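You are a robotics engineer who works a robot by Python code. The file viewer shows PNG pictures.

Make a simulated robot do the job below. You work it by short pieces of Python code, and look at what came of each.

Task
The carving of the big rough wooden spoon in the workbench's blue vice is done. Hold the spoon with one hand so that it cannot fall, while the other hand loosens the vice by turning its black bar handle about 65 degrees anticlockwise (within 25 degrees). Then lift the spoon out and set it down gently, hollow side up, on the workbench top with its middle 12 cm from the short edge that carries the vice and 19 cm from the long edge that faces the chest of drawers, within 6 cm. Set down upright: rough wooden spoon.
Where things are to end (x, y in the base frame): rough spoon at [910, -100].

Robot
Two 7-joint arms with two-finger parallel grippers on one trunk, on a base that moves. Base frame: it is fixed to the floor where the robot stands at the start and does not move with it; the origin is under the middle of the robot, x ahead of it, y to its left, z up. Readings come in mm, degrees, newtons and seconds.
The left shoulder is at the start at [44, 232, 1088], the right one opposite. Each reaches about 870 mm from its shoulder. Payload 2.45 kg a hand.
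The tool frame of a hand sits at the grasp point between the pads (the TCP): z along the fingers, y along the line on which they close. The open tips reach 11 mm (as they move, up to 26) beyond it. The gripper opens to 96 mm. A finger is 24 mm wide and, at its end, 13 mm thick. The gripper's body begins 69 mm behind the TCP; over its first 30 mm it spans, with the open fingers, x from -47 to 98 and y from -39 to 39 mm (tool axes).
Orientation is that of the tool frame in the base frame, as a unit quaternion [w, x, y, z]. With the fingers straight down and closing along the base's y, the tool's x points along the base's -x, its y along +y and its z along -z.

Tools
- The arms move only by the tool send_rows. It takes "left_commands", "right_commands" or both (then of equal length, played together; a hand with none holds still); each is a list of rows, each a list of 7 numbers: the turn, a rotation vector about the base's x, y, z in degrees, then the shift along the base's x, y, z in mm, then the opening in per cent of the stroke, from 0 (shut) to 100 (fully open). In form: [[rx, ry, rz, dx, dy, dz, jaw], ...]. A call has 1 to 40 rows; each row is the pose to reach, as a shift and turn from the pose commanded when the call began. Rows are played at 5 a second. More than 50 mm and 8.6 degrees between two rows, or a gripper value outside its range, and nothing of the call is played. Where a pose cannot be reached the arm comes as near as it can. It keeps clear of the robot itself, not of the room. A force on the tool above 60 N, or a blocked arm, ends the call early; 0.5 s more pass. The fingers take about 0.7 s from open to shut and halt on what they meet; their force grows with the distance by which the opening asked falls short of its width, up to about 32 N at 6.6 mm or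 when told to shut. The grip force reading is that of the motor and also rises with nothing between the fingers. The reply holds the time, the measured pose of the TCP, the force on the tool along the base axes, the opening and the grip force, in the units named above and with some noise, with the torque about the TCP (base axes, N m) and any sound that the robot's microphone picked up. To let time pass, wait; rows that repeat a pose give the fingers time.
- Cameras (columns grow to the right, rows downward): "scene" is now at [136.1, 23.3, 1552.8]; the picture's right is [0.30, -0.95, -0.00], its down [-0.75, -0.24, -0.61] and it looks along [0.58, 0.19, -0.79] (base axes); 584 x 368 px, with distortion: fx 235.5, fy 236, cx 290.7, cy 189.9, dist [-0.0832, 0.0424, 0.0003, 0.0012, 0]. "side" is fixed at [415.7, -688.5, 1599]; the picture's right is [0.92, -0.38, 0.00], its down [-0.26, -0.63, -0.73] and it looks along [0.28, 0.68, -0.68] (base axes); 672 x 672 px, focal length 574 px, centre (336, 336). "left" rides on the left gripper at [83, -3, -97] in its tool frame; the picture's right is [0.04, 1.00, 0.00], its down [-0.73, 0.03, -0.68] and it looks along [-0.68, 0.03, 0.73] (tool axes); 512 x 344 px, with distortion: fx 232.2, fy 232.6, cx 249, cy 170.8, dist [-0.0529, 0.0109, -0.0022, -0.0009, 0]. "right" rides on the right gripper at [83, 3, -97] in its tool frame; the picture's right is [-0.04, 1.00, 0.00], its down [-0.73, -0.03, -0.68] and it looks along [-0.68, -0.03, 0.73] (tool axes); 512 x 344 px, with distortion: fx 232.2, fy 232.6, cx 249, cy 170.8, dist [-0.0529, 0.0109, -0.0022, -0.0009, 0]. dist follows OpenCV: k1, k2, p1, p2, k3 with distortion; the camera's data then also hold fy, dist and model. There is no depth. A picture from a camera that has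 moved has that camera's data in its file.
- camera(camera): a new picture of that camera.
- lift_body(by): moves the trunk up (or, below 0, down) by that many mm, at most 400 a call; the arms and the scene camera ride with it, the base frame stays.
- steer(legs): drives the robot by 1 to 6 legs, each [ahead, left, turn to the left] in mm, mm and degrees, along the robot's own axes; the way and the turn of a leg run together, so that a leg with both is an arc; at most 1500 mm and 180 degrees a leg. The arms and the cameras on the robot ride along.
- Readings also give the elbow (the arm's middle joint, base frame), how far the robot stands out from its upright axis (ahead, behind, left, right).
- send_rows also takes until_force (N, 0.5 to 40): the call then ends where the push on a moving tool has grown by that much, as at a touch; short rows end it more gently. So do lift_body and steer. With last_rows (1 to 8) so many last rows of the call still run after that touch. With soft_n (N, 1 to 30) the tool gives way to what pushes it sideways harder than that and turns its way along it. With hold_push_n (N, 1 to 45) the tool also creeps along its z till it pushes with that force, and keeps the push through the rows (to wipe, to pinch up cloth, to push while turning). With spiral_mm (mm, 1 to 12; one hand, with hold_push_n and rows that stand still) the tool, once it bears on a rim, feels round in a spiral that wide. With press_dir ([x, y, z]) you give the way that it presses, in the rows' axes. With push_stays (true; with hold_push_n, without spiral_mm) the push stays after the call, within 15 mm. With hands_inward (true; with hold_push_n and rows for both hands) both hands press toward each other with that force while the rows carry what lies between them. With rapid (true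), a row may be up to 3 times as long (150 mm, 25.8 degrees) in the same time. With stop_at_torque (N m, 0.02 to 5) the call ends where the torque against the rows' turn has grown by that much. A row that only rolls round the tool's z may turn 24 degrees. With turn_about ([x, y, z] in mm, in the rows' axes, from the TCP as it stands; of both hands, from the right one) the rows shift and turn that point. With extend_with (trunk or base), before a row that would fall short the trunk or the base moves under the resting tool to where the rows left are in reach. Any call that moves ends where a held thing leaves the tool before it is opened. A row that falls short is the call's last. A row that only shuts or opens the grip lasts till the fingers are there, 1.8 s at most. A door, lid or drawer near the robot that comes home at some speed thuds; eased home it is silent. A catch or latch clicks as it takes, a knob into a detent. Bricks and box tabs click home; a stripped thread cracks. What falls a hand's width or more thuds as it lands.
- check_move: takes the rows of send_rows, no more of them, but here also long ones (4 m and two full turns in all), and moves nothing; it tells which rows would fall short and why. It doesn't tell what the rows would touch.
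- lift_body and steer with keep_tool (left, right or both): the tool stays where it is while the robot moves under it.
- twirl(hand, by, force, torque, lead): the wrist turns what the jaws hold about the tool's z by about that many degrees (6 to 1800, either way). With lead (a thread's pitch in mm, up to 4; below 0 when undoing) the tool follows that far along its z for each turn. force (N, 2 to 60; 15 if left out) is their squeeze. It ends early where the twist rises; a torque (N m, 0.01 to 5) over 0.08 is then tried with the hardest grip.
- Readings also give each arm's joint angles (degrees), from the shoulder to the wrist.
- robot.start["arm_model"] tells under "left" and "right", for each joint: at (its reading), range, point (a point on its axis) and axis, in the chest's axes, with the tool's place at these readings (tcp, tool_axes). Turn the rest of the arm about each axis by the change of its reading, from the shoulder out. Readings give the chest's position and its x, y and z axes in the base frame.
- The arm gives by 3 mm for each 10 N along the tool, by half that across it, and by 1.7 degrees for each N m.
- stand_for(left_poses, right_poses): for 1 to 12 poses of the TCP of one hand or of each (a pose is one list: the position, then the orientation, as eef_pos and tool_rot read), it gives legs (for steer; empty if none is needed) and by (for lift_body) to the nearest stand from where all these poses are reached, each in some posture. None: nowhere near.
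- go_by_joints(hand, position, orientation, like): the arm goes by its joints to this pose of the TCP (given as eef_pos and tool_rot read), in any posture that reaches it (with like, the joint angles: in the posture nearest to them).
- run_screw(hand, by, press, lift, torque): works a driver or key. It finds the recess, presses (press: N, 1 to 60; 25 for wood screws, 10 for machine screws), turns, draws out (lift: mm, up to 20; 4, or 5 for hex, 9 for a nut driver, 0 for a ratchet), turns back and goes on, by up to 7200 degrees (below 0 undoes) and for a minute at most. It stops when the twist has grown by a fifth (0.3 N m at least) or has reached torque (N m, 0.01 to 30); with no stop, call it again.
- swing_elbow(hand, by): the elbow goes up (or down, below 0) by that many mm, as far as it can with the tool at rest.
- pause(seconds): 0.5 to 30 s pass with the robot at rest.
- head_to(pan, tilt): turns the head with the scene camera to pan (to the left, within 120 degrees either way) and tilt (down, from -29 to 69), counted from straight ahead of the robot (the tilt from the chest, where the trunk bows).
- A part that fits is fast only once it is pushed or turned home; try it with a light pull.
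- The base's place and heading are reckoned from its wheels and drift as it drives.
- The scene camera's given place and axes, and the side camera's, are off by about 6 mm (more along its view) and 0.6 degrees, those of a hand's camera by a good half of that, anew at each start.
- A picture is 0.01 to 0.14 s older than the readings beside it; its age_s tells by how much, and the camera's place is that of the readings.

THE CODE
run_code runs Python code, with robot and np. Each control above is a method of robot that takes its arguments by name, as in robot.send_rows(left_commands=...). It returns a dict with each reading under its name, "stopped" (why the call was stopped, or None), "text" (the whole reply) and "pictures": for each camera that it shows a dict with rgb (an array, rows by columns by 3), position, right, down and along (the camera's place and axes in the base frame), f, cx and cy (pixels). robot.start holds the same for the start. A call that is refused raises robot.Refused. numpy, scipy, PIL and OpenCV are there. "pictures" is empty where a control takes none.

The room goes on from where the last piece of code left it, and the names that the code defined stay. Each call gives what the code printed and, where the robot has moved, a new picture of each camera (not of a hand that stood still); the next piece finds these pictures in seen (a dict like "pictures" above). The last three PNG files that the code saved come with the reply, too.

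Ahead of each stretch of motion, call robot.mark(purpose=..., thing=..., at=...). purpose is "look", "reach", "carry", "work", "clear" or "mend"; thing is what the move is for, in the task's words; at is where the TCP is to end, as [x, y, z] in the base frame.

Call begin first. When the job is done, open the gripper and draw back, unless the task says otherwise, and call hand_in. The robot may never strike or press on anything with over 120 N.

Request:
begin()

```text
The code runs in /workdir/runs/start0.
clock: 0.0
left_eef_pos: [465.8, 137.8, 1103.1]
left_tool_rot: [-0.001, -0.001, 1.0, 0.0]
left_contact_force: [-0.1, -0.3, 0.5]
left_wrist_torque: [0.0, -0.01, 0.0]
left_finger_gap: 96.1
left_finger_force: 0.1
left_joint angles: [110.3, 32.8, -69.7, 97.3, 106.1, -115.2, 70.3]
left_elbow: [336.6, 392.9, 1170.5]
right_eef_pos: [330.7, -194.6, 1204.8]
right_tool_rot: [0.0, 0.002, 1.0, 0.001]
right_contact_force: [0.7, 0.2, -0.4]
right_wrist_torque: [-0.02, 0.01, 0.01]
right_finger_gap: 96.1
right_finger_force: 0.1
right_joint angles: [137.2, 46.3, -78.6, 109.4, -46.5, 115.1, -103.6]
right_elbow: [239.5, -456.5, 1259.3]
trunk travel left (down, up): [-257.0, 310.0]
robot x, y, heading: [-0.5, -0.2, -0.0]
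stands out: [514.0, 311.0, 470.0, 532.0]
chest position: [29.7, -0.6, 1089.5]
chest axes: [[0.9926, 0.0001, -0.1215], [0.0, 1.0, 0.0004], [0.1215, -0.0004, 0.9926]]
head pan, tilt: [17.7, 52.0]
at 0 s; pictures: scene, right, left, side
```

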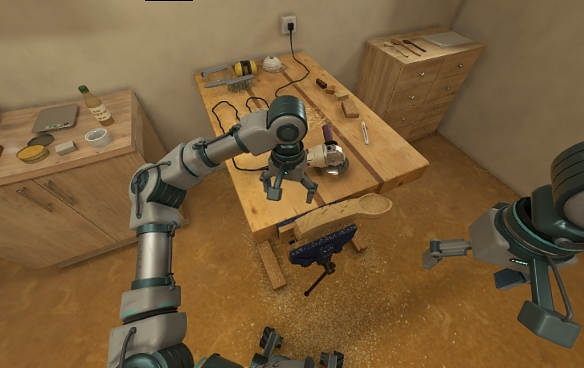

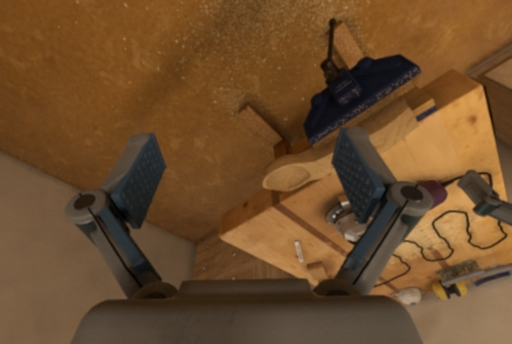

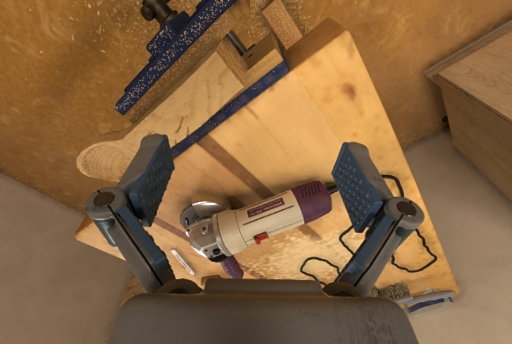

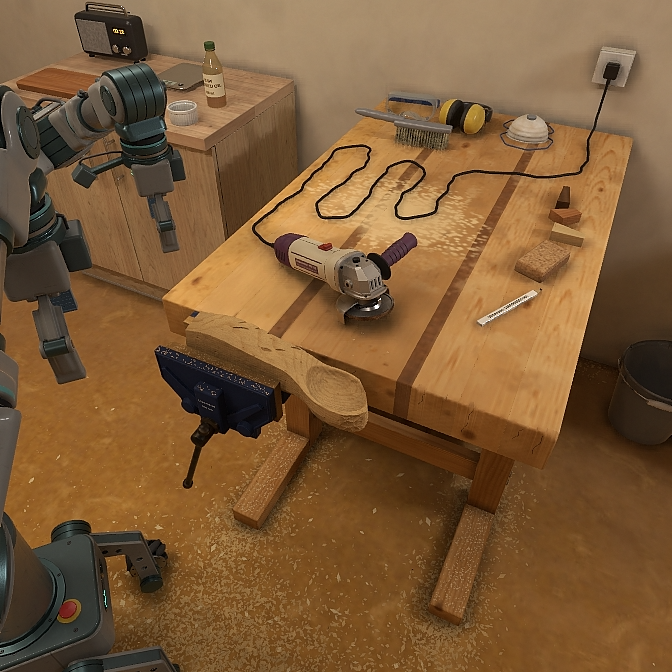

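```python
import cv2, json
from PIL import Image
S=robot.start
print(S.keys())
for k,v in S['pictures'].items():
    print(k,{a:(b if a!='rgb' else b.shape) for a,b in v.items()})
print(S['arm_model'])
def crop(p,x0,y0,x1,y1,s,name,grid=True,step=10):
    im=p['rgb'][y0:y1,x0:x1]
    im=cv2.resize(np.ascontiguousarray(im),None,fx=s,fy=s,interpolation=cv2.INTER_CUBIC)
    if grid:
        for x in range((x0//step+1)*step,x1,step):
            X=int((x-x0+0.5)*s); cv2.line(im,(X,0),(X,6),(255,255,255),1)
            if x%(2*step)==0: cv2.putText(im,str(x),(X-12,18),cv2.FONT_HERSHEY_SIMPLEX,0.4,(255,255,255),1)
        for y in range((y0//step+1)*step,y1,step):
            Y=int((y-y0+0.5)*s); cv2.line(im,(0,Y),(6,Y),(255,255,255),1)
            if y%(2*step)==0: cv2.putText(im,str(y),(8,Y+4),cv2.FONT_HERSHEY_SIMPLEX,0.4,(255,255,255),1)
    Image.fromarray(im).save(name)
P0=S['pictures']
crop(P0['side'],140,280,400,510,4.5,'a.png')
crop(P0['scene'],250,170,420,310,7,'b.png')
crop(P0['left'],60,0,320,200,4.5,'c.png')
```

```text
dict_keys(['stopped', 'text', 'clock', 'left_eef_pos', 'left_tool_rot', 'left_contact_force', 'left_wrist_torque', 'left_finger_gap', 'left_finger_force', 'left_joint angles', 'left_elbow', 'right_eef_pos', 'right_tool_rot', 'right_contact_force', 'right_wrist_torque', 'right_finger_gap', 'right_finger_force', 'right_joint angles', 'right_elbow', 'trunk travel left (down, up)', 'robot x, y, heading', 'stands out', 'chest position', 'chest axes', 'head pan, tilt', 'pictures', 'arm_model'])
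scene {'position': array([ 136.1,   23.3, 1552.8]), 'right': array([ 0.3043, -0.9526, -0.0017]), 'down': array([-0.7531, -0.2395, -0.6128]), 'along': array([ 0.5833,  0.1878, -0.7903]), 'f': 235.5, 'cx': 290.7, 'cy': 189.9, 'fy': 236.0, 'dist': array([-0.0832,  0.0424,  0.0003,  0.0012,  0.    ]), 'model': 'radial', 'age_s': 0.038, 'rgb': (368, 584, 3)}
right {'position': array([ 246.4, -192.9, 1301.7]), 'right': array([0.0433, 0.9991, 0.0022]), 'down': array([ 0.7337, -0.0332,  0.6785]), 'along': array([ 0.678 , -0.0278, -0.7346]), 'f': 232.2, 'cx': 249.0, 'cy': 170.8, 'fy': 232.6, 'dist': array([-0.0529,  0.0109, -0.0022, -0.0009,  0.    ]), 'model': 'radial', 'age_s': 0.026, 'rgb': (344, 512, 3)}
left {'position': array([ 383.1,  133.6, 1199.4]), 'right': array([-0.0422,  0.9991,  0.0012]), 'down': array([0.7342, 0.0302, 0.6783]), 'along': array([ 0.6776,  0.0296, -0.7348]), 'f': 232.2, 'cx': 249.0, 'cy': 170.8, 'fy': 232.6, 'dist': array([-0.0529,  0.0109, -0.0022, -0.0009,  0.    ]), 'model': 'radial', 'age_s': 0.021, 'rgb': (344, 512, 3)}
side {'position': array([ 415.7, -688.5, 1599. ]), 'right': array([ 0.9246, -0.381 ,  0.    ]), 'down': array([-0.2602, -0.6315, -0.7304]), 'along': array([ 0.2783,  0.6753, -0.683 ]), 'f': 573.5, 'cx': 336.0, 'cy': 336.0, 'age_s': 0.096, 'rgb': (672, 672, 3)}
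{'left': {'at': [110.32, 32.77, -69.74, 97.3, 106.13, -115.22, 70.26], 'range': [[-66.0, 170.0], [-23.0, 147.0], [-147.0, 147.0], [2.0, 144.0], [-164.0, 164.0], [-115.0, 115.0], [-172.0, 172.0]], 'point': [[15.3, 161.9, 0.8], [15.3, 232.9, 0.7], [96.4, 288.6, 31.1], [296.3, 394.7, 117.3], [346.8, 321.7, 174.9], [400.9, 138.4, 274.3], [407.7, 138.3, 219.7]], 'axis': [[-0.0001, -1.0, 0.0004], [-0.3511, 0.0004, 0.9363], [-0.7873, -0.5414, -0.295], [0.5049, -0.2916, -0.8124], [-0.2509, 0.851, -0.4613], [-0.9337, -0.3385, -0.1167], [-0.1243, 0.0006, 0.9922]], 'slides': [False, False, False, False, False, False, False], 'tcp': [426.5, 138.2, 69.3], 'tool_axes': [[-0.9922, -0.0009, -0.1243], [-0.0008, 1.0, -0.0007], [0.1243, -0.0006, -0.9922]]}, 'right': {'at': [137.19, 46.26, -78.6, 109.36, -46.46, 115.14, -103.55], 'range': [[-66.0, 170.0], [-23.0, 147.0], [-147.0, 147.0], [2.0, 144.0], [-164.0, 164.0], [-115.0, 115.0], [-172.0, 172.0]], 'point': [[15.3, -160.9, 0.9], [15.3, -231.9, 0.9], [63.4, -306.3, 53.4], [185.9, -459.2, 195.7], [218.9, -384.0, 262.5], [253.3, -194.6, 359.2], [260.2, -194.5, 304.7]], 'axis': [[-0.0001, -1.0, 0.0004], [0.7365, -0.0003, -0.6765], [0.4676, -0.7223, 0.5095], [-0.8186, -0.1364, 0.558], [0.1597, 0.8791, 0.4491], [-0.9638, 0.2371, -0.1215], [0.1253, 0.0008, -0.9921]], 'slides': [False, False, False, False, False, False, False], 'tcp': [279.1, -194.4, 154.3], 'tool_axes': [[-0.9921, 0.0028, -0.1253], [0.0027, 1.0, 0.0011], [0.1253, 0.0008, -0.9921]]}}
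at 0 s; pictures: a.png, b.png, c.png
```

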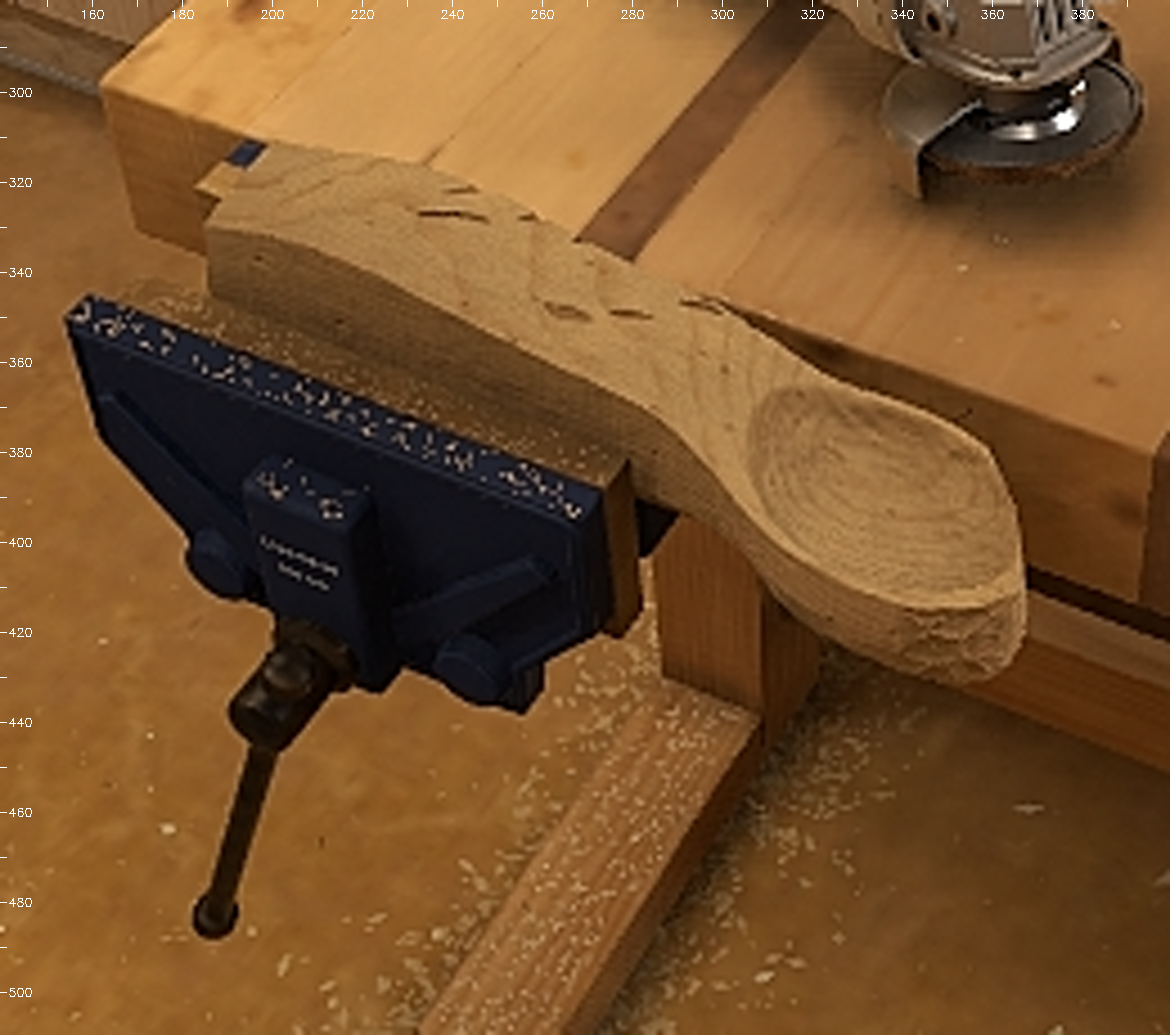

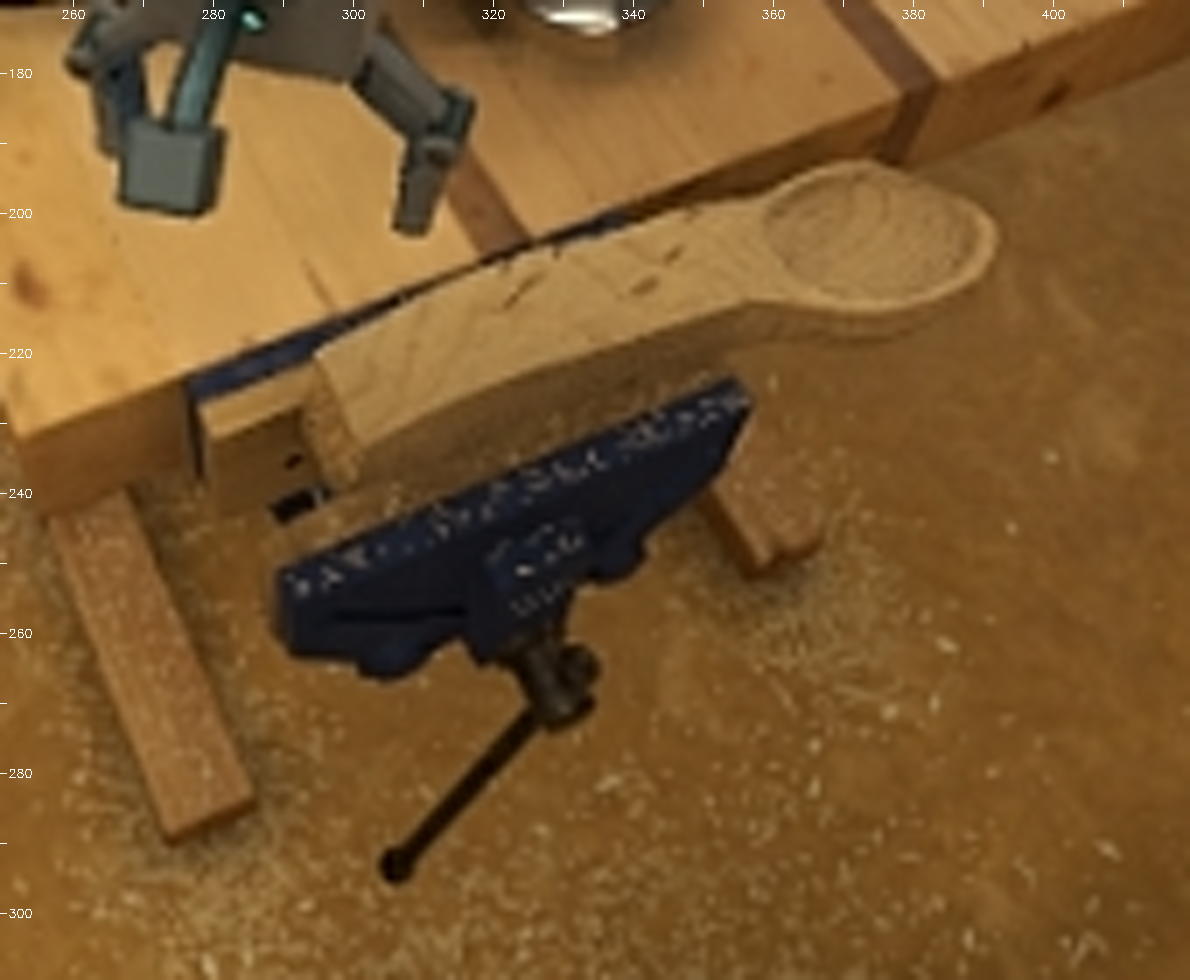

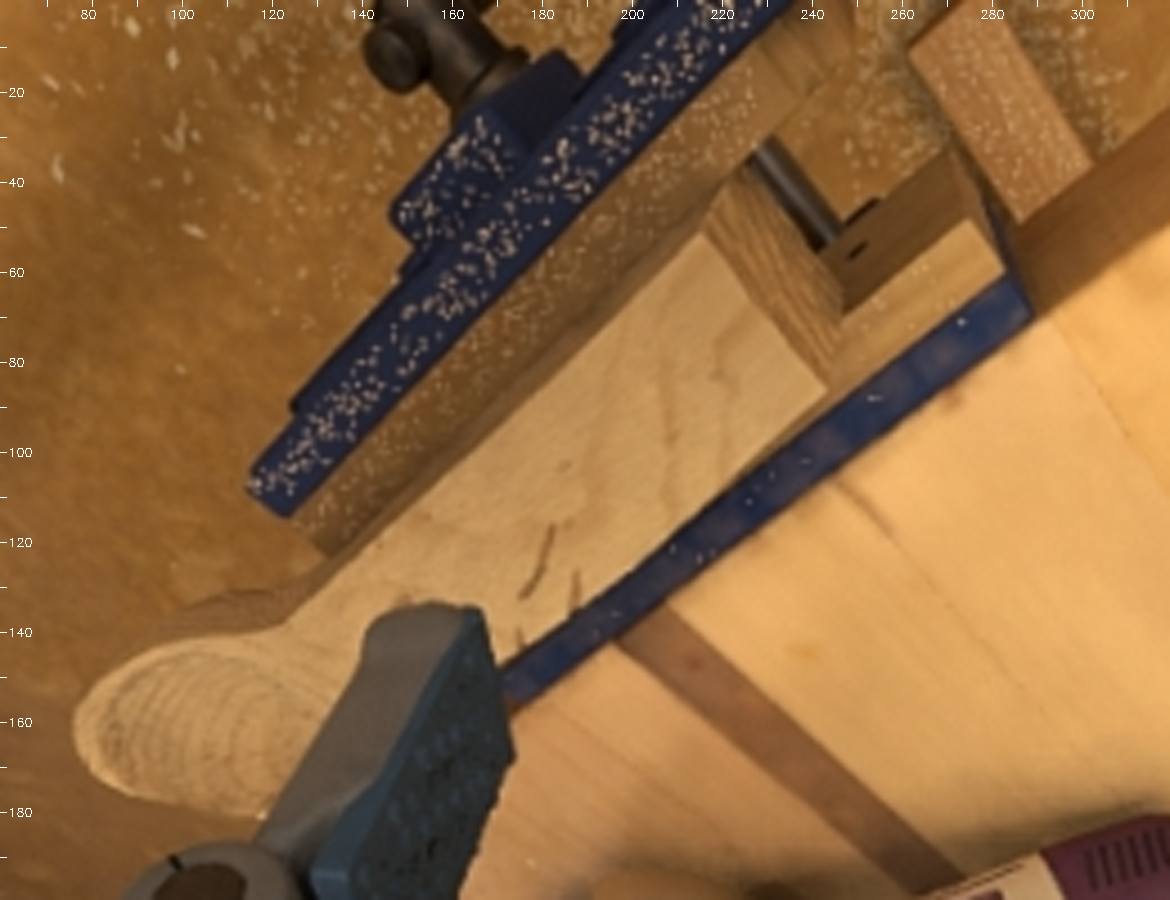

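```python
crop(P0['right'],210,0,500,260,4,'a.png')
crop(P0['scene'],180,30,480,260,4,'b.png')
crop(P0['side'],260,180,660,490,3,'c.png')
```

```text
at 0 s; pictures: a.png, b.png, c.png
```

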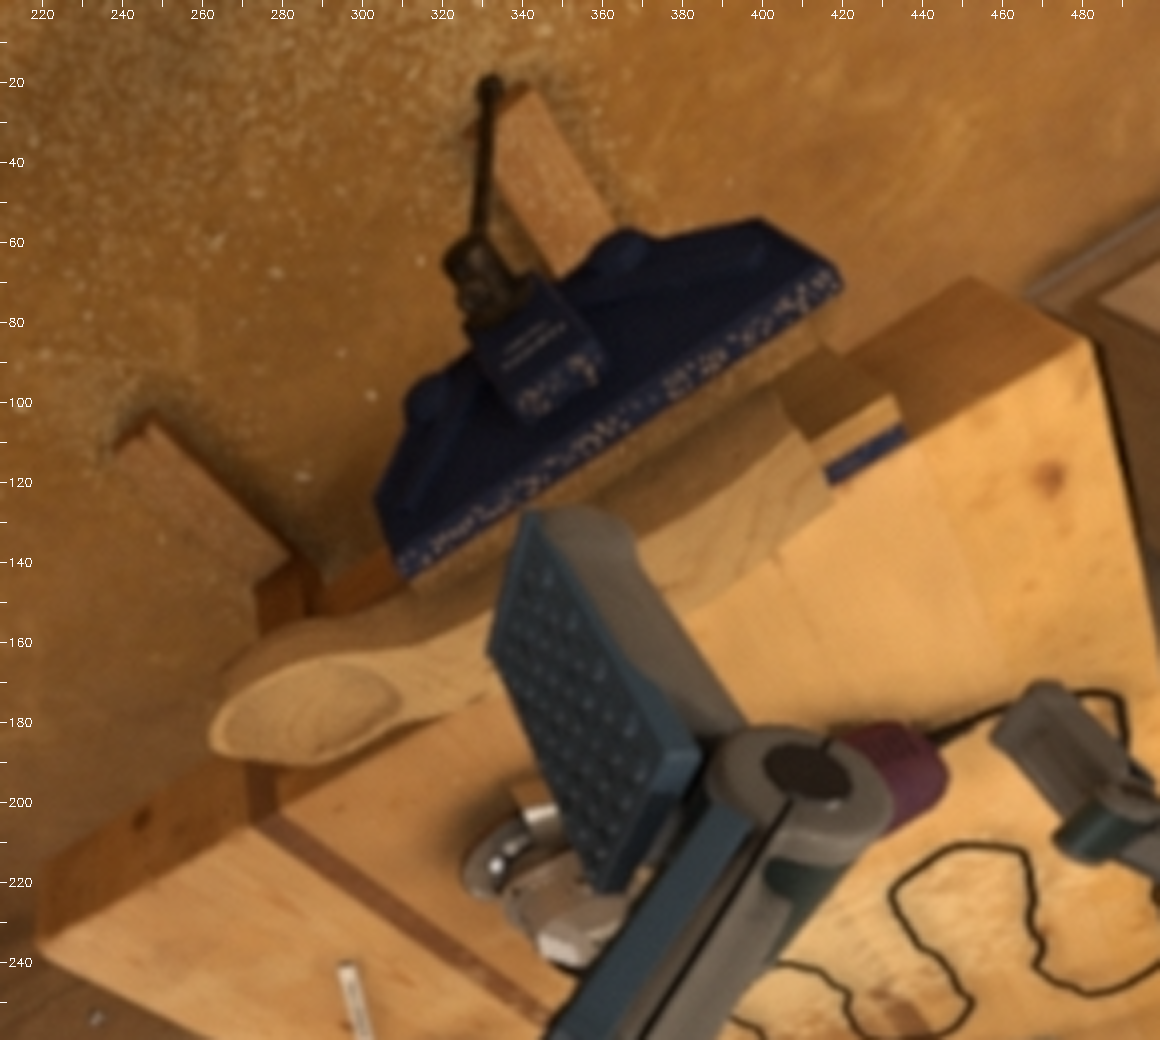

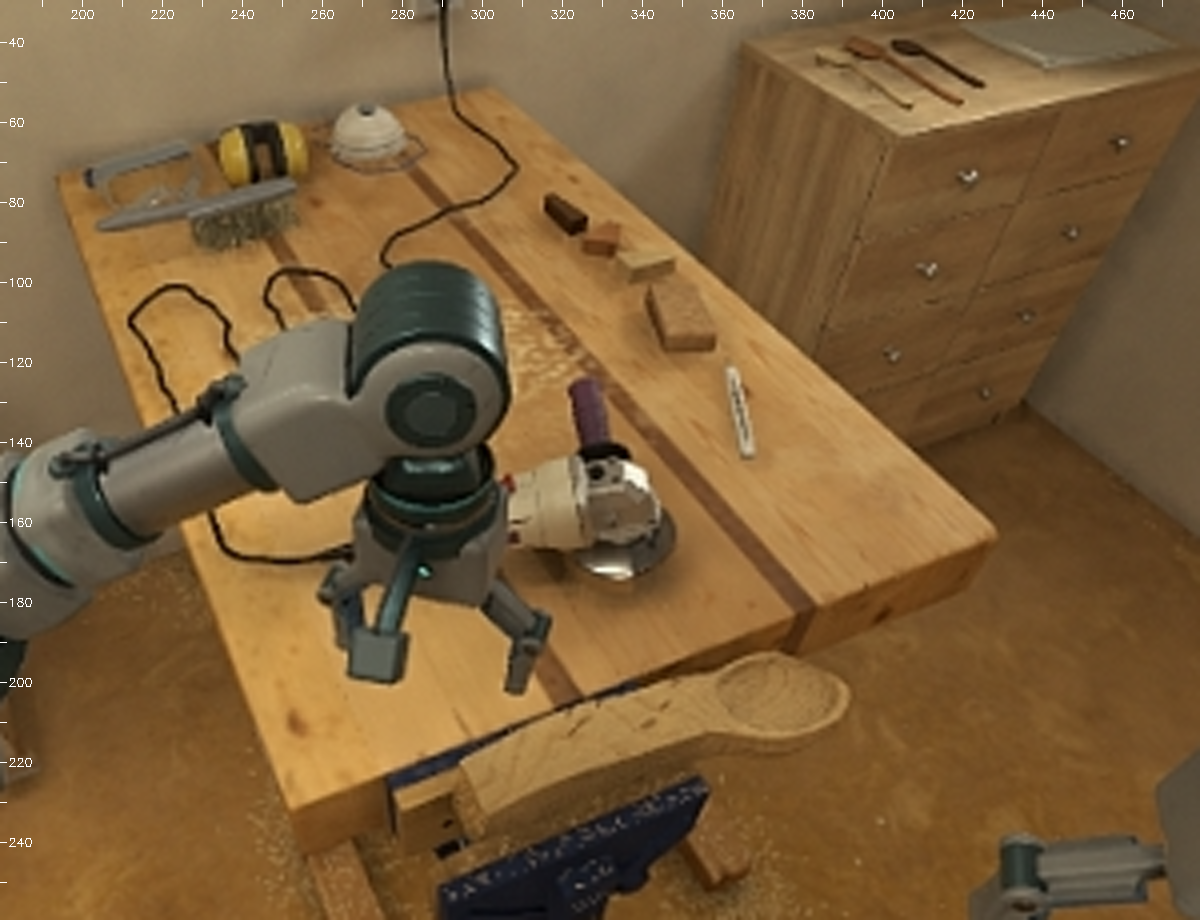

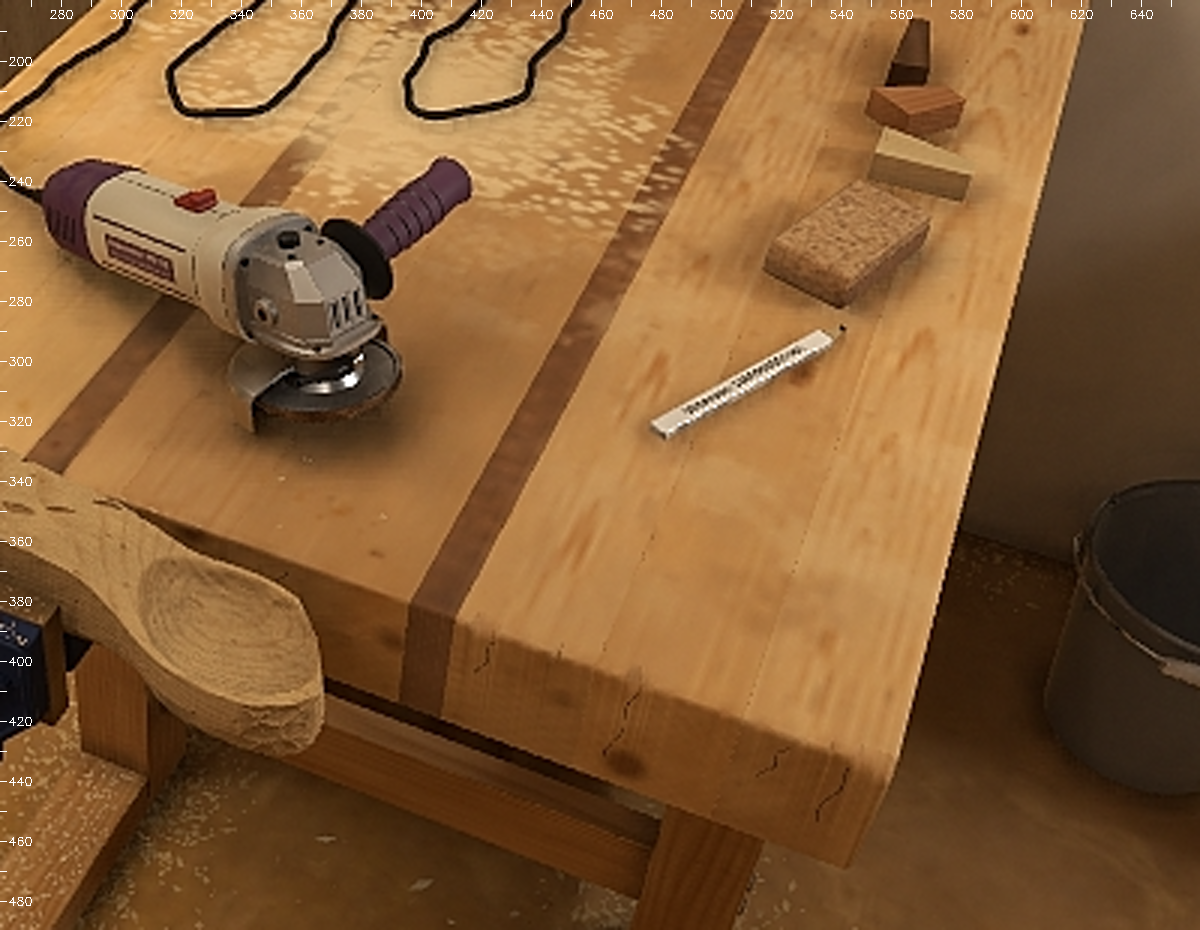

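```python
from scipy.spatial.transform import Rotation as Rot
np.set_printoptions(precision=1,suppress=True,linewidth=160)
def Kof(p): return np.array([[p['f'],0,p['cx']],[0,p.get('fy',p['f']),p['cy']],[0,0,1.]])
def Dof(p): return np.array(p.get('dist',np.zeros(5)),float)
def ray(p,uv):
    n=cv2.undistortPointsIter(np.array([[uv]],float),Kof(p),Dof(p),None,None,(3,100,1e-9))[0,0]
    d=n[0]*np.array(p['right'])+n[1]*np.array(p['down'])+np.array(p['along'])
    return np.array(p['position'],float),d/np.linalg.norm(d)
def proj(p,X):
    X=np.atleast_2d(np.array(X,float))
    R=np.array([p['right'],p['down'],p['along']])
    c=(X-p['position'])@R.T
    uv,_=cv2.projectPoints(c,np.zeros(3),np.zeros(3),Kof(p),Dof(p))
    return uv[:,0]
def tri(obs):
    A=np.zeros((3,3));b=np.zeros(3)
    for p,uv in obs:
        o,d=ray(p,uv);M=np.eye(3)-np.outer(d,d);A+=M;b+=M@o
    X=np.linalg.solve(A,b)
    return X,[ (proj(p,X)[0]-uv) for p,uv in obs]
def onz(p,uv,z):
    o,d=ray(p,uv);return o+d*(z-o[2])/d[2]
def mk(p,x0,y0,s): return lambda X,Y:(p,np.array([x0+X/s-0.5,y0+Y/s-0.5]))
sd=mk(P0['side'],140,280,4.5); sc=mk(P0['scene'],250,170,7); lf=mk(P0['left'],60,0,4.5); rt=mk(P0['right'],210,0,4); sc2=mk(P0['scene'],180,30,4); sd2=mk(P0['side'],260,180,3)
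F={
'bench near-left':[sd(101,86),sc(17,441),rt(1092,342)],
'bench near-right':[sd2(890,773),sc2(997,536),rt(38,945)],
'bar low ball':[sd(215,916),sc(396,865),rt(490,86)],
'bar top ball':[sd(289,671),sc(579,664),lf(394,60),rt(477,300)],
'jaw front L':[sd(66,318),sc(283,600),rt(836,264)],
'jaw front R':[sd(580,521),sc(750,406),lf(246,487),rt(394,557)],
'jaw back L':[sd(90,295),sc(277,570),rt(845,288)],
'jaw back R':[sd(601,489),sc(733,376),lf(287,518),rt(409,582)],
'spoon butt front':[sd(207,226),sc(363,446),lf(702,232),rt(808,443)],
'spoon butt back':[sd(268,142),sc(314,354),lf(828,388),rt(838,509)],
'fixed jaw L back':[sd(245,139),sc(184,378),lf(1032,316),rt(910,440)],
'mark':[sd(452,215),sc(522,287),lf(540,565)],
'pencil end':[sd2(657,430),sc2(748,457),rt(347,966)],
'stripe R':[sd2(458,618),sc2(818,603),rt(250,823)],
'stripe L':[sd2(412,601),sc2(795,616),rt(280,808)],
}
X={}
for k,o in F.items():
    X[k],e=tri(o);print(k,X[k],e)
```

```text
bench near-left [431.9 248.  882.8] [array([-0. ,  0.5]), array([ 0.1, -0.3]), array([ 0.6, -0.2])]
bench near-right [ 939.6 -317.7  873.3] [array([0.5, 1.5]), array([1.3, 0.2]), array([2. , 0.2])]
bar low ball [382.4  37.6 563.9] [array([0.3, 0.8]), array([0.4, 1.4]), array([1.5, 1.8])]
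bar top ball [443.  -20.4 786.7] [array([2.6, 0.3]), array([-0.5,  0.4]), array([-2.5, -2.6]), array([1.4, 0.7])]
jaw front L [394.9 108.7 881. ] [array([0.8, 0.6]), array([0.3, 0.7]), array([1.7, 0.6])]
jaw front R [553.6 -67.8 875.4] [array([2. , 1.4]), array([0. , 0.1]), array([-2. , -3.2]), array([2.3, 1.6])]
jaw back L [405.6 115.3 883.8] [array([0.5, 0.7]), array([0.1, 0.7]), array([1.3, 1.1])]
jaw back R [566.  -57.4 877.7] [array([2.4, 1.1]), array([0., 0.]), array([-2.5, -1.9]), array([2.6, 0.3])]
spoon butt front [457.5  96.8 922.3] [array([ 1.7, -0.9]), array([-1. , -0.7]), array([-3. , -2.5]), array([-0.1, -1.1])]
spoon butt back [491.4 128.  927.7] [array([ 2.8, -0.1]), array([-0.6, -0.6]), array([-3.4, -3.9]), array([ 2.3, -0.5])]
fixed jaw L back [485.8 188.9 881. ] [array([1.9, 0.7]), array([-0.5, -0.2]), array([-1.8, -3.8]), array([1.9, 1.2])]
mark [543.7  48.4 938.8] [array([ 1.4, -0.9]), array([-0.7, -0.1]), array([-2., -2.])]
pencil end [965.1 -54.9 885.8] [array([0.6, 1.3]), array([0.9, 0. ]), array([1.8, 0. ])]
stripe R [ 780.7 -141.9  878.7] [array([0.8, 1.7]), array([0.8, 0.9]), array([2.2, 1.2])]
stripe L [ 761.  -121.8  879.6] [array([0.3, 2.1]), array([0.9, 0.1]), array([2. , 0.6])]
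at 0 s; pictures: none, as the robot has not moved
```

```python
from scipy.optimize import least_squares
def adj(p,v):
    q=dict(p);R=Rot.from_rotvec(np.radians(v[3:6])).as_matrix()
    q['position']=np.array(p['position'])+v[:3]
    for k in('right','down','along'): q[k]=R@np.array(p[k])
    return q
names=['scene','side','left','right']
def cname(p):
    for k in names:
        if p is P0[k]: return k
keys=list(F)
flat=['bench near-left','bench near-right','stripe R','stripe L']
flat2=['jaw front L','jaw front R','jaw back L','jaw back R','fixed jaw L back']
def res(v):
    C={k:adj(P0[k],v[6*i:6*i+6]) for i,k in enumerate(names)}
    r=[]
    for i,k in enumerate(names):
        s=1 if i<2 else 0.55
        r+=list(v[6*i:6*i+3]/(5*s))+list(v[6*i+3:6*i+6]/(0.45*s))
    for j,k in enumerate(keys):
        x=v[26+3*j:29+3*j]
        for p,uv in F[k]: r+=list((proj(C[cname(p)],x)[0]-uv)/0.7)
        if k in flat: r.append((x[2]-v[24])/1.0)
        if k in flat2: r.append((x[2]-v[25])/1.0)
    return np.array(r)
v0=np.r_[np.zeros(24),880,880,np.concatenate([X[k] for k in keys])]
sol=least_squares(res,v0,loss='soft_l1');v=sol.x
C0={k:adj(P0[k],v[6*i:6*i+6]) for i,k in enumerate(names)}
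print(np.round(v[:24].reshape(4,6),2).tolist(),v[24:26],sol.cost)
XB={k:v[26+3*j:29+3*j] for j,k in enumerate(keys)}
O=XB['bench near-left'].copy();ZT=v[24];O[2]=0
U=XB['bench near-right']-XB['bench near-left'];U[2]=0;print(np.linalg.norm(U));U/=np.linalg.norm(U);N=np.array([-U[1],U[0],0]);Z=np.array([0,0,1.])
B=np.array([U,N,Z]);print(np.degrees(np.arctan2(N[1],N[0])))
tob=lambda x:(np.array(x)-O)@B.T
frb=lambda b:np.array(b)@B+O
for k in keys: print(k,XB[k],tob(XB[k]))
print('target',tob([910,-100,0]),'robot',tob([0,0,0]))
def ortho(p,org,e1,e2,r1,r2,s=2,step=50):
    a=np.arange(r1[0],r1[1],1/s);b=np.arange(r2[1],r2[0],-1/s)
    A,Bb=np.meshgrid(a,b)
    Pn=np.array(org)+A.reshape(-1,1)*e1+Bb.reshape(-1,1)*e2
    R=np.array([p['right'],p['down'],p['along']]);c=(Pn-p['position'])@R.T
    x=c[:,0]/c[:,2];y=c[:,1]/c[:,2];k1,k2,p1,p2,k3=Dof(p);r=x*x+y*y;f=1+k1*r+k2*r*r+k3*r**3
    xd=x*f+2*p1*x*y+p2*(r+2*x*x);yd=y*f+p1*(r+2*y*y)+2*p2*x*y
    K=Kof(p);uu=np.where(c[:,2]>0,xd*K[0,0]+K[0,2],-9);vv=yd*K[1,1]+K[1,2]
    im=cv2.remap(np.ascontiguousarray(p['rgb']),uu.reshape(A.shape).astype('f4'),vv.reshape(A.shape).astype('f4'),cv2.INTER_CUBIC)
    for x in range(int(np.ceil(r1[0]/step))*step,r1[1],step):
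        for y in range(int(np.ceil(r2[0]/step))*step,r2[1],step):
            cv2.drawMarker(im,(int((x-r1[0])*s),int((r2[1]-y)*s)),(0,255,255),cv2.MARKER_CROSS,5)
            cv2.putText(im,str(y),(2,int((r2[1]-y)*s)+4),0,0.4,(255,255,255))
        cv2.putText(im,str(x),(int((x-r1[0])*s)-10,12),0,0.4,(255,255,255))
    return im
Image.fromarray(ortho(C0['side'],O+Z*ZT,U,N,(-20,800),(-200,420),1.5)).save('a.png')
Image.fromarray(ortho(C0['scene'],O+Z*ZT,U,N,(-20,800),(-200,420),1.5)).save('b.png')
Image.fromarray(ortho(C0['side'],O,U,N,(-500,1100),(-900,500),0.7,100)).save('c.png')
```

```text
[[-2.18, 2.17, 7.38, -0.04, 0.03, -0.36], [2.3, -1.74, 0.82, -0.12, 0.03, -0.24], [-1.85, -3.77, 0.49, -0.13, 0.08, -0.0], [1.8, 3.32, -2.86, -0.02, -0.38, 0.09]] [876.5 878.1] 23.413923048791204
765.1025419956263
41.24968788348498
bench near-left [437.7 253.8 876.5] [  0.    0.  876.5]
bench near-right [ 942.1 -321.5  876. ] [765.1   0.  876. ]
bar low ball [386.4  39.3 557.3] [ 127.5 -180.   557.3]
bar top ball [444.1 -22.1 787.7] [ 211.6 -177.1  787.7]
jaw front L [398.8 110.  877.9] [  82.4 -124.   877.9]
jaw front R [555.2 -69.9 877.7] [ 320.8 -125.   877.7]
jaw back L [409.9 118.6 878.2] [  83.3 -110.   878.2]
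jaw back R [567.3 -59.3 878.3] [ 320.8 -108.9  878.3]
spoon butt front [458.8  95.3 920.5] [133.1 -88.6 920.5]
spoon butt back [494.4 127.4 926. ] [132.4 -40.7 926. ]
fixed jaw L back [488.8 188.5 878.5] [ 82.8  -4.6 878.5]
mark [546.3  45.3 936.5] [228.3 -55.8 936.5]
pencil end [970.9 -56.3 884.8] [584.8 196.5 884.8]
stripe R [ 785.8 -142.6  876.7] [527.6   0.4 876.7]
stripe L [ 767.3 -121.9  876.8] [499.8   0.1 876.8]
target [577.4 121.9   0. ] robot [ -97.8 -496.4    0. ]
at 0 s; pictures: a.png, b.png, c.png
```

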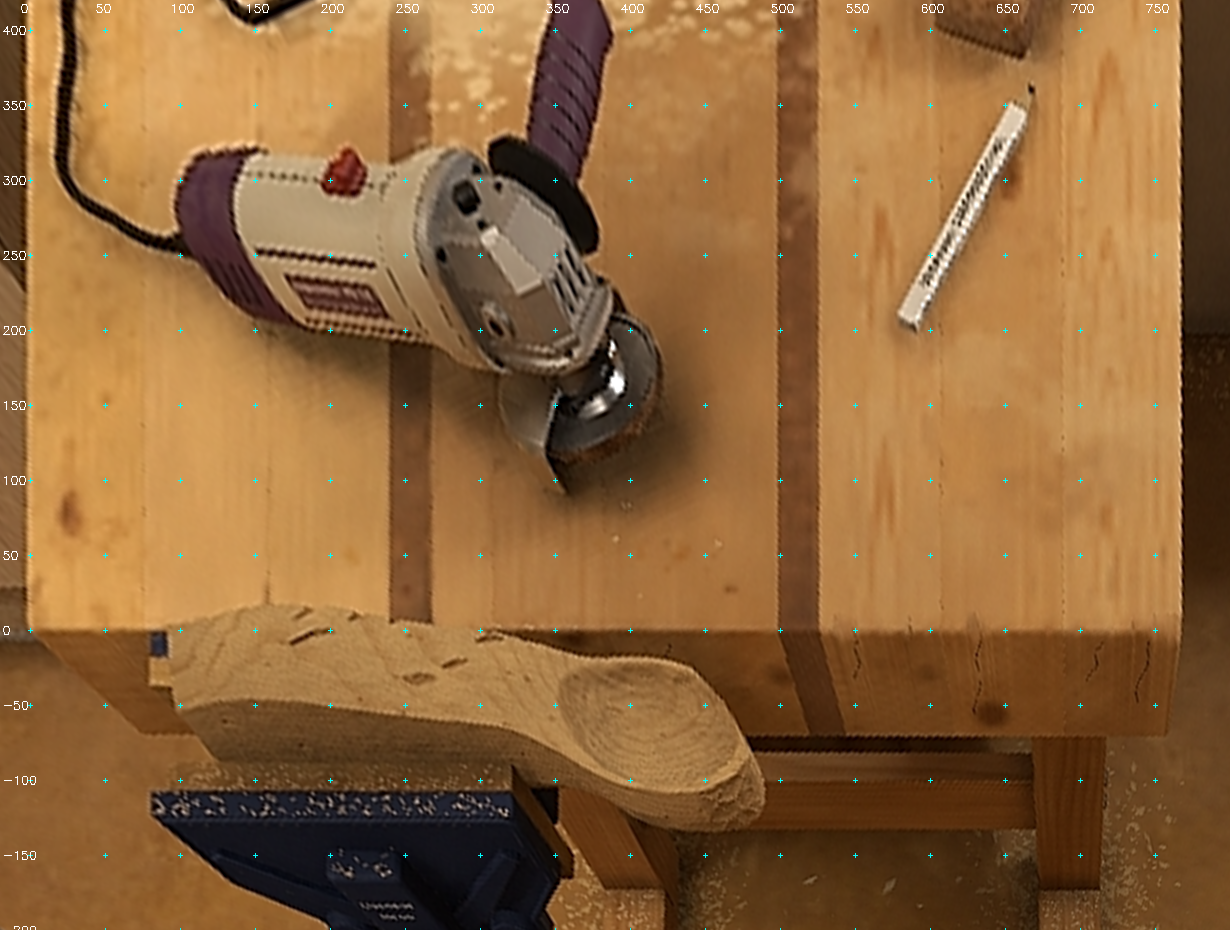

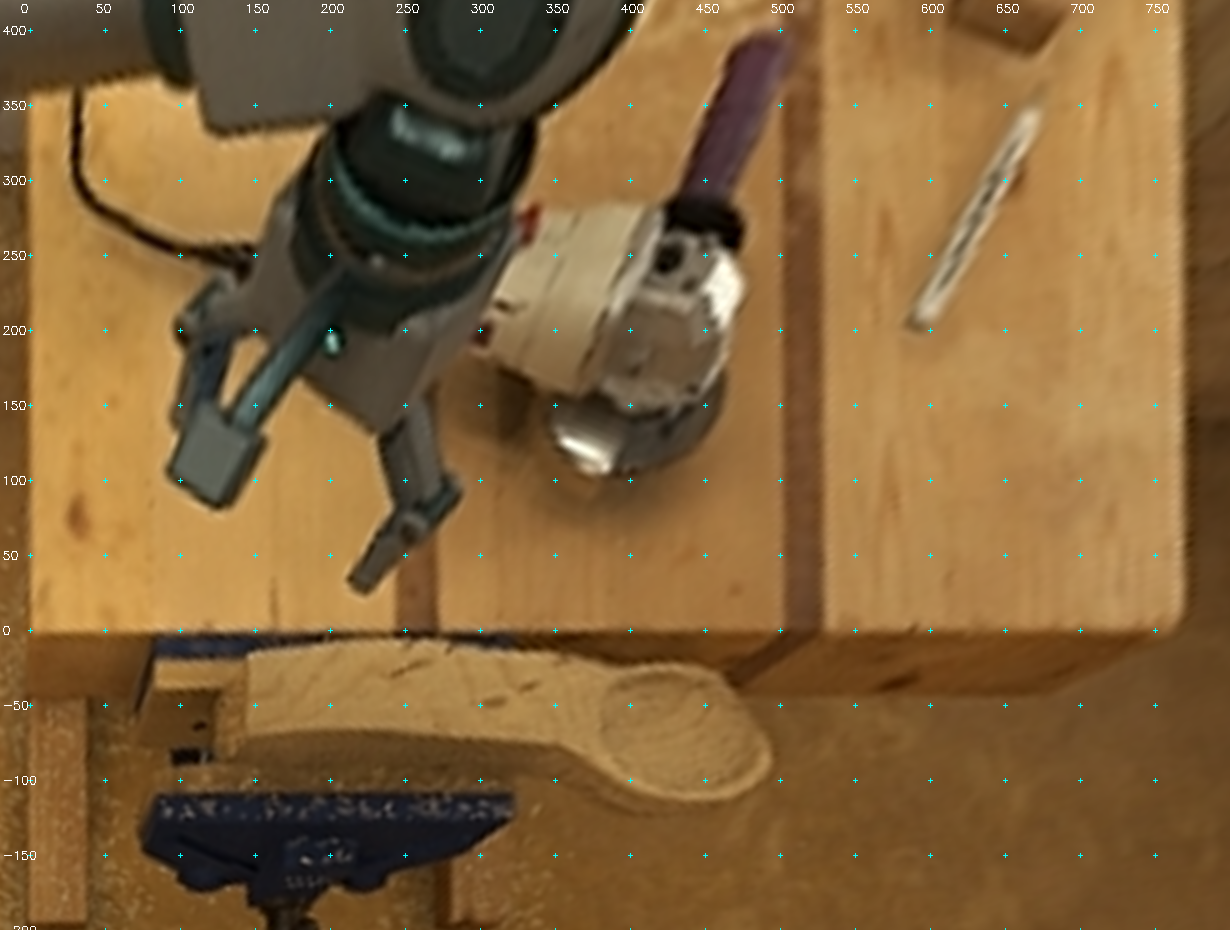

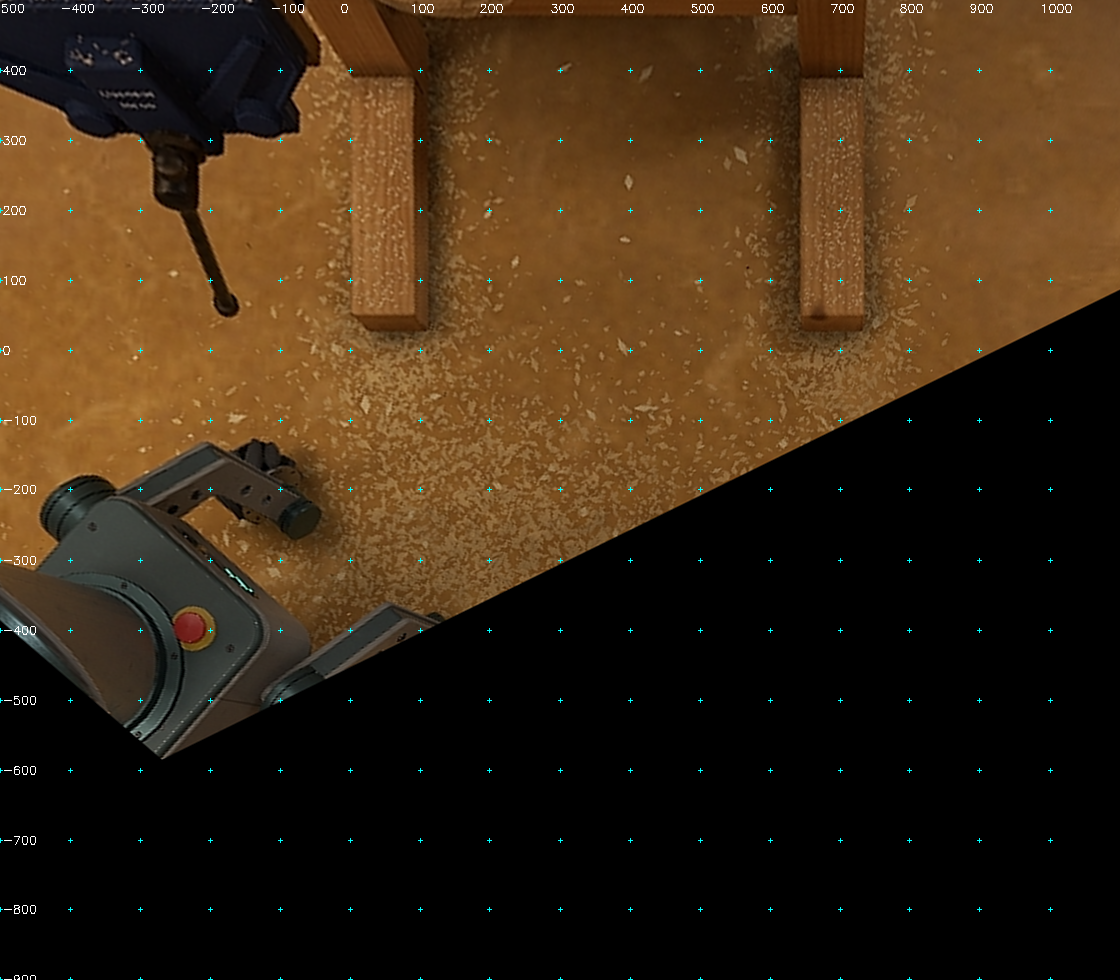

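```python
ims=[ortho(C0[k],frb([0,-88,0]),U,Z,(60,560),(800,990),2.2,25) for k in ('side','scene','right')]
Image.fromarray(np.vstack(ims)).save('a.png')
ims=[ortho(C0[k],frb([0,0,905]),U,N,(60,560),(-140,10),2.2,25) for k in ('side','scene','right','left')]
Image.fromarray(np.vstack(ims)).save('b.png')
ims=[ortho(C0[k],frb([0,-178,0]),U,Z,(80,280),(520,840),2.2,25) for k in ('side','scene','right')]
Image.fromarray(np.hstack(ims)).save('c.png')
def onplane(o,ax,val):
    p,uv=o;p=C0.get(cname(p),p);a,d=ray(p,uv);a=tob(a);d=B@d;return a+d*(val-a[ax])/d[ax]
for o in [lf(702,232),lf(828,388),lf(748,165),lf(845,290),sc(363,446),sc(314,354),sc(300,420),sc(345,495)]: print(onplane(o,0,133))
```

```text
[133.  -88.8 919.5]
[133.  -39.5 923.4]
[133.  -82.3 826.7]
[133.  -33.1 828.2]
[133.  -91.1 924. ]
[133.  -40.4 922.5]
[133.  -26.1 836.5]
[133.  -77.5 850.5]
at 0 s; pictures: a.png, b.png, c.png
```

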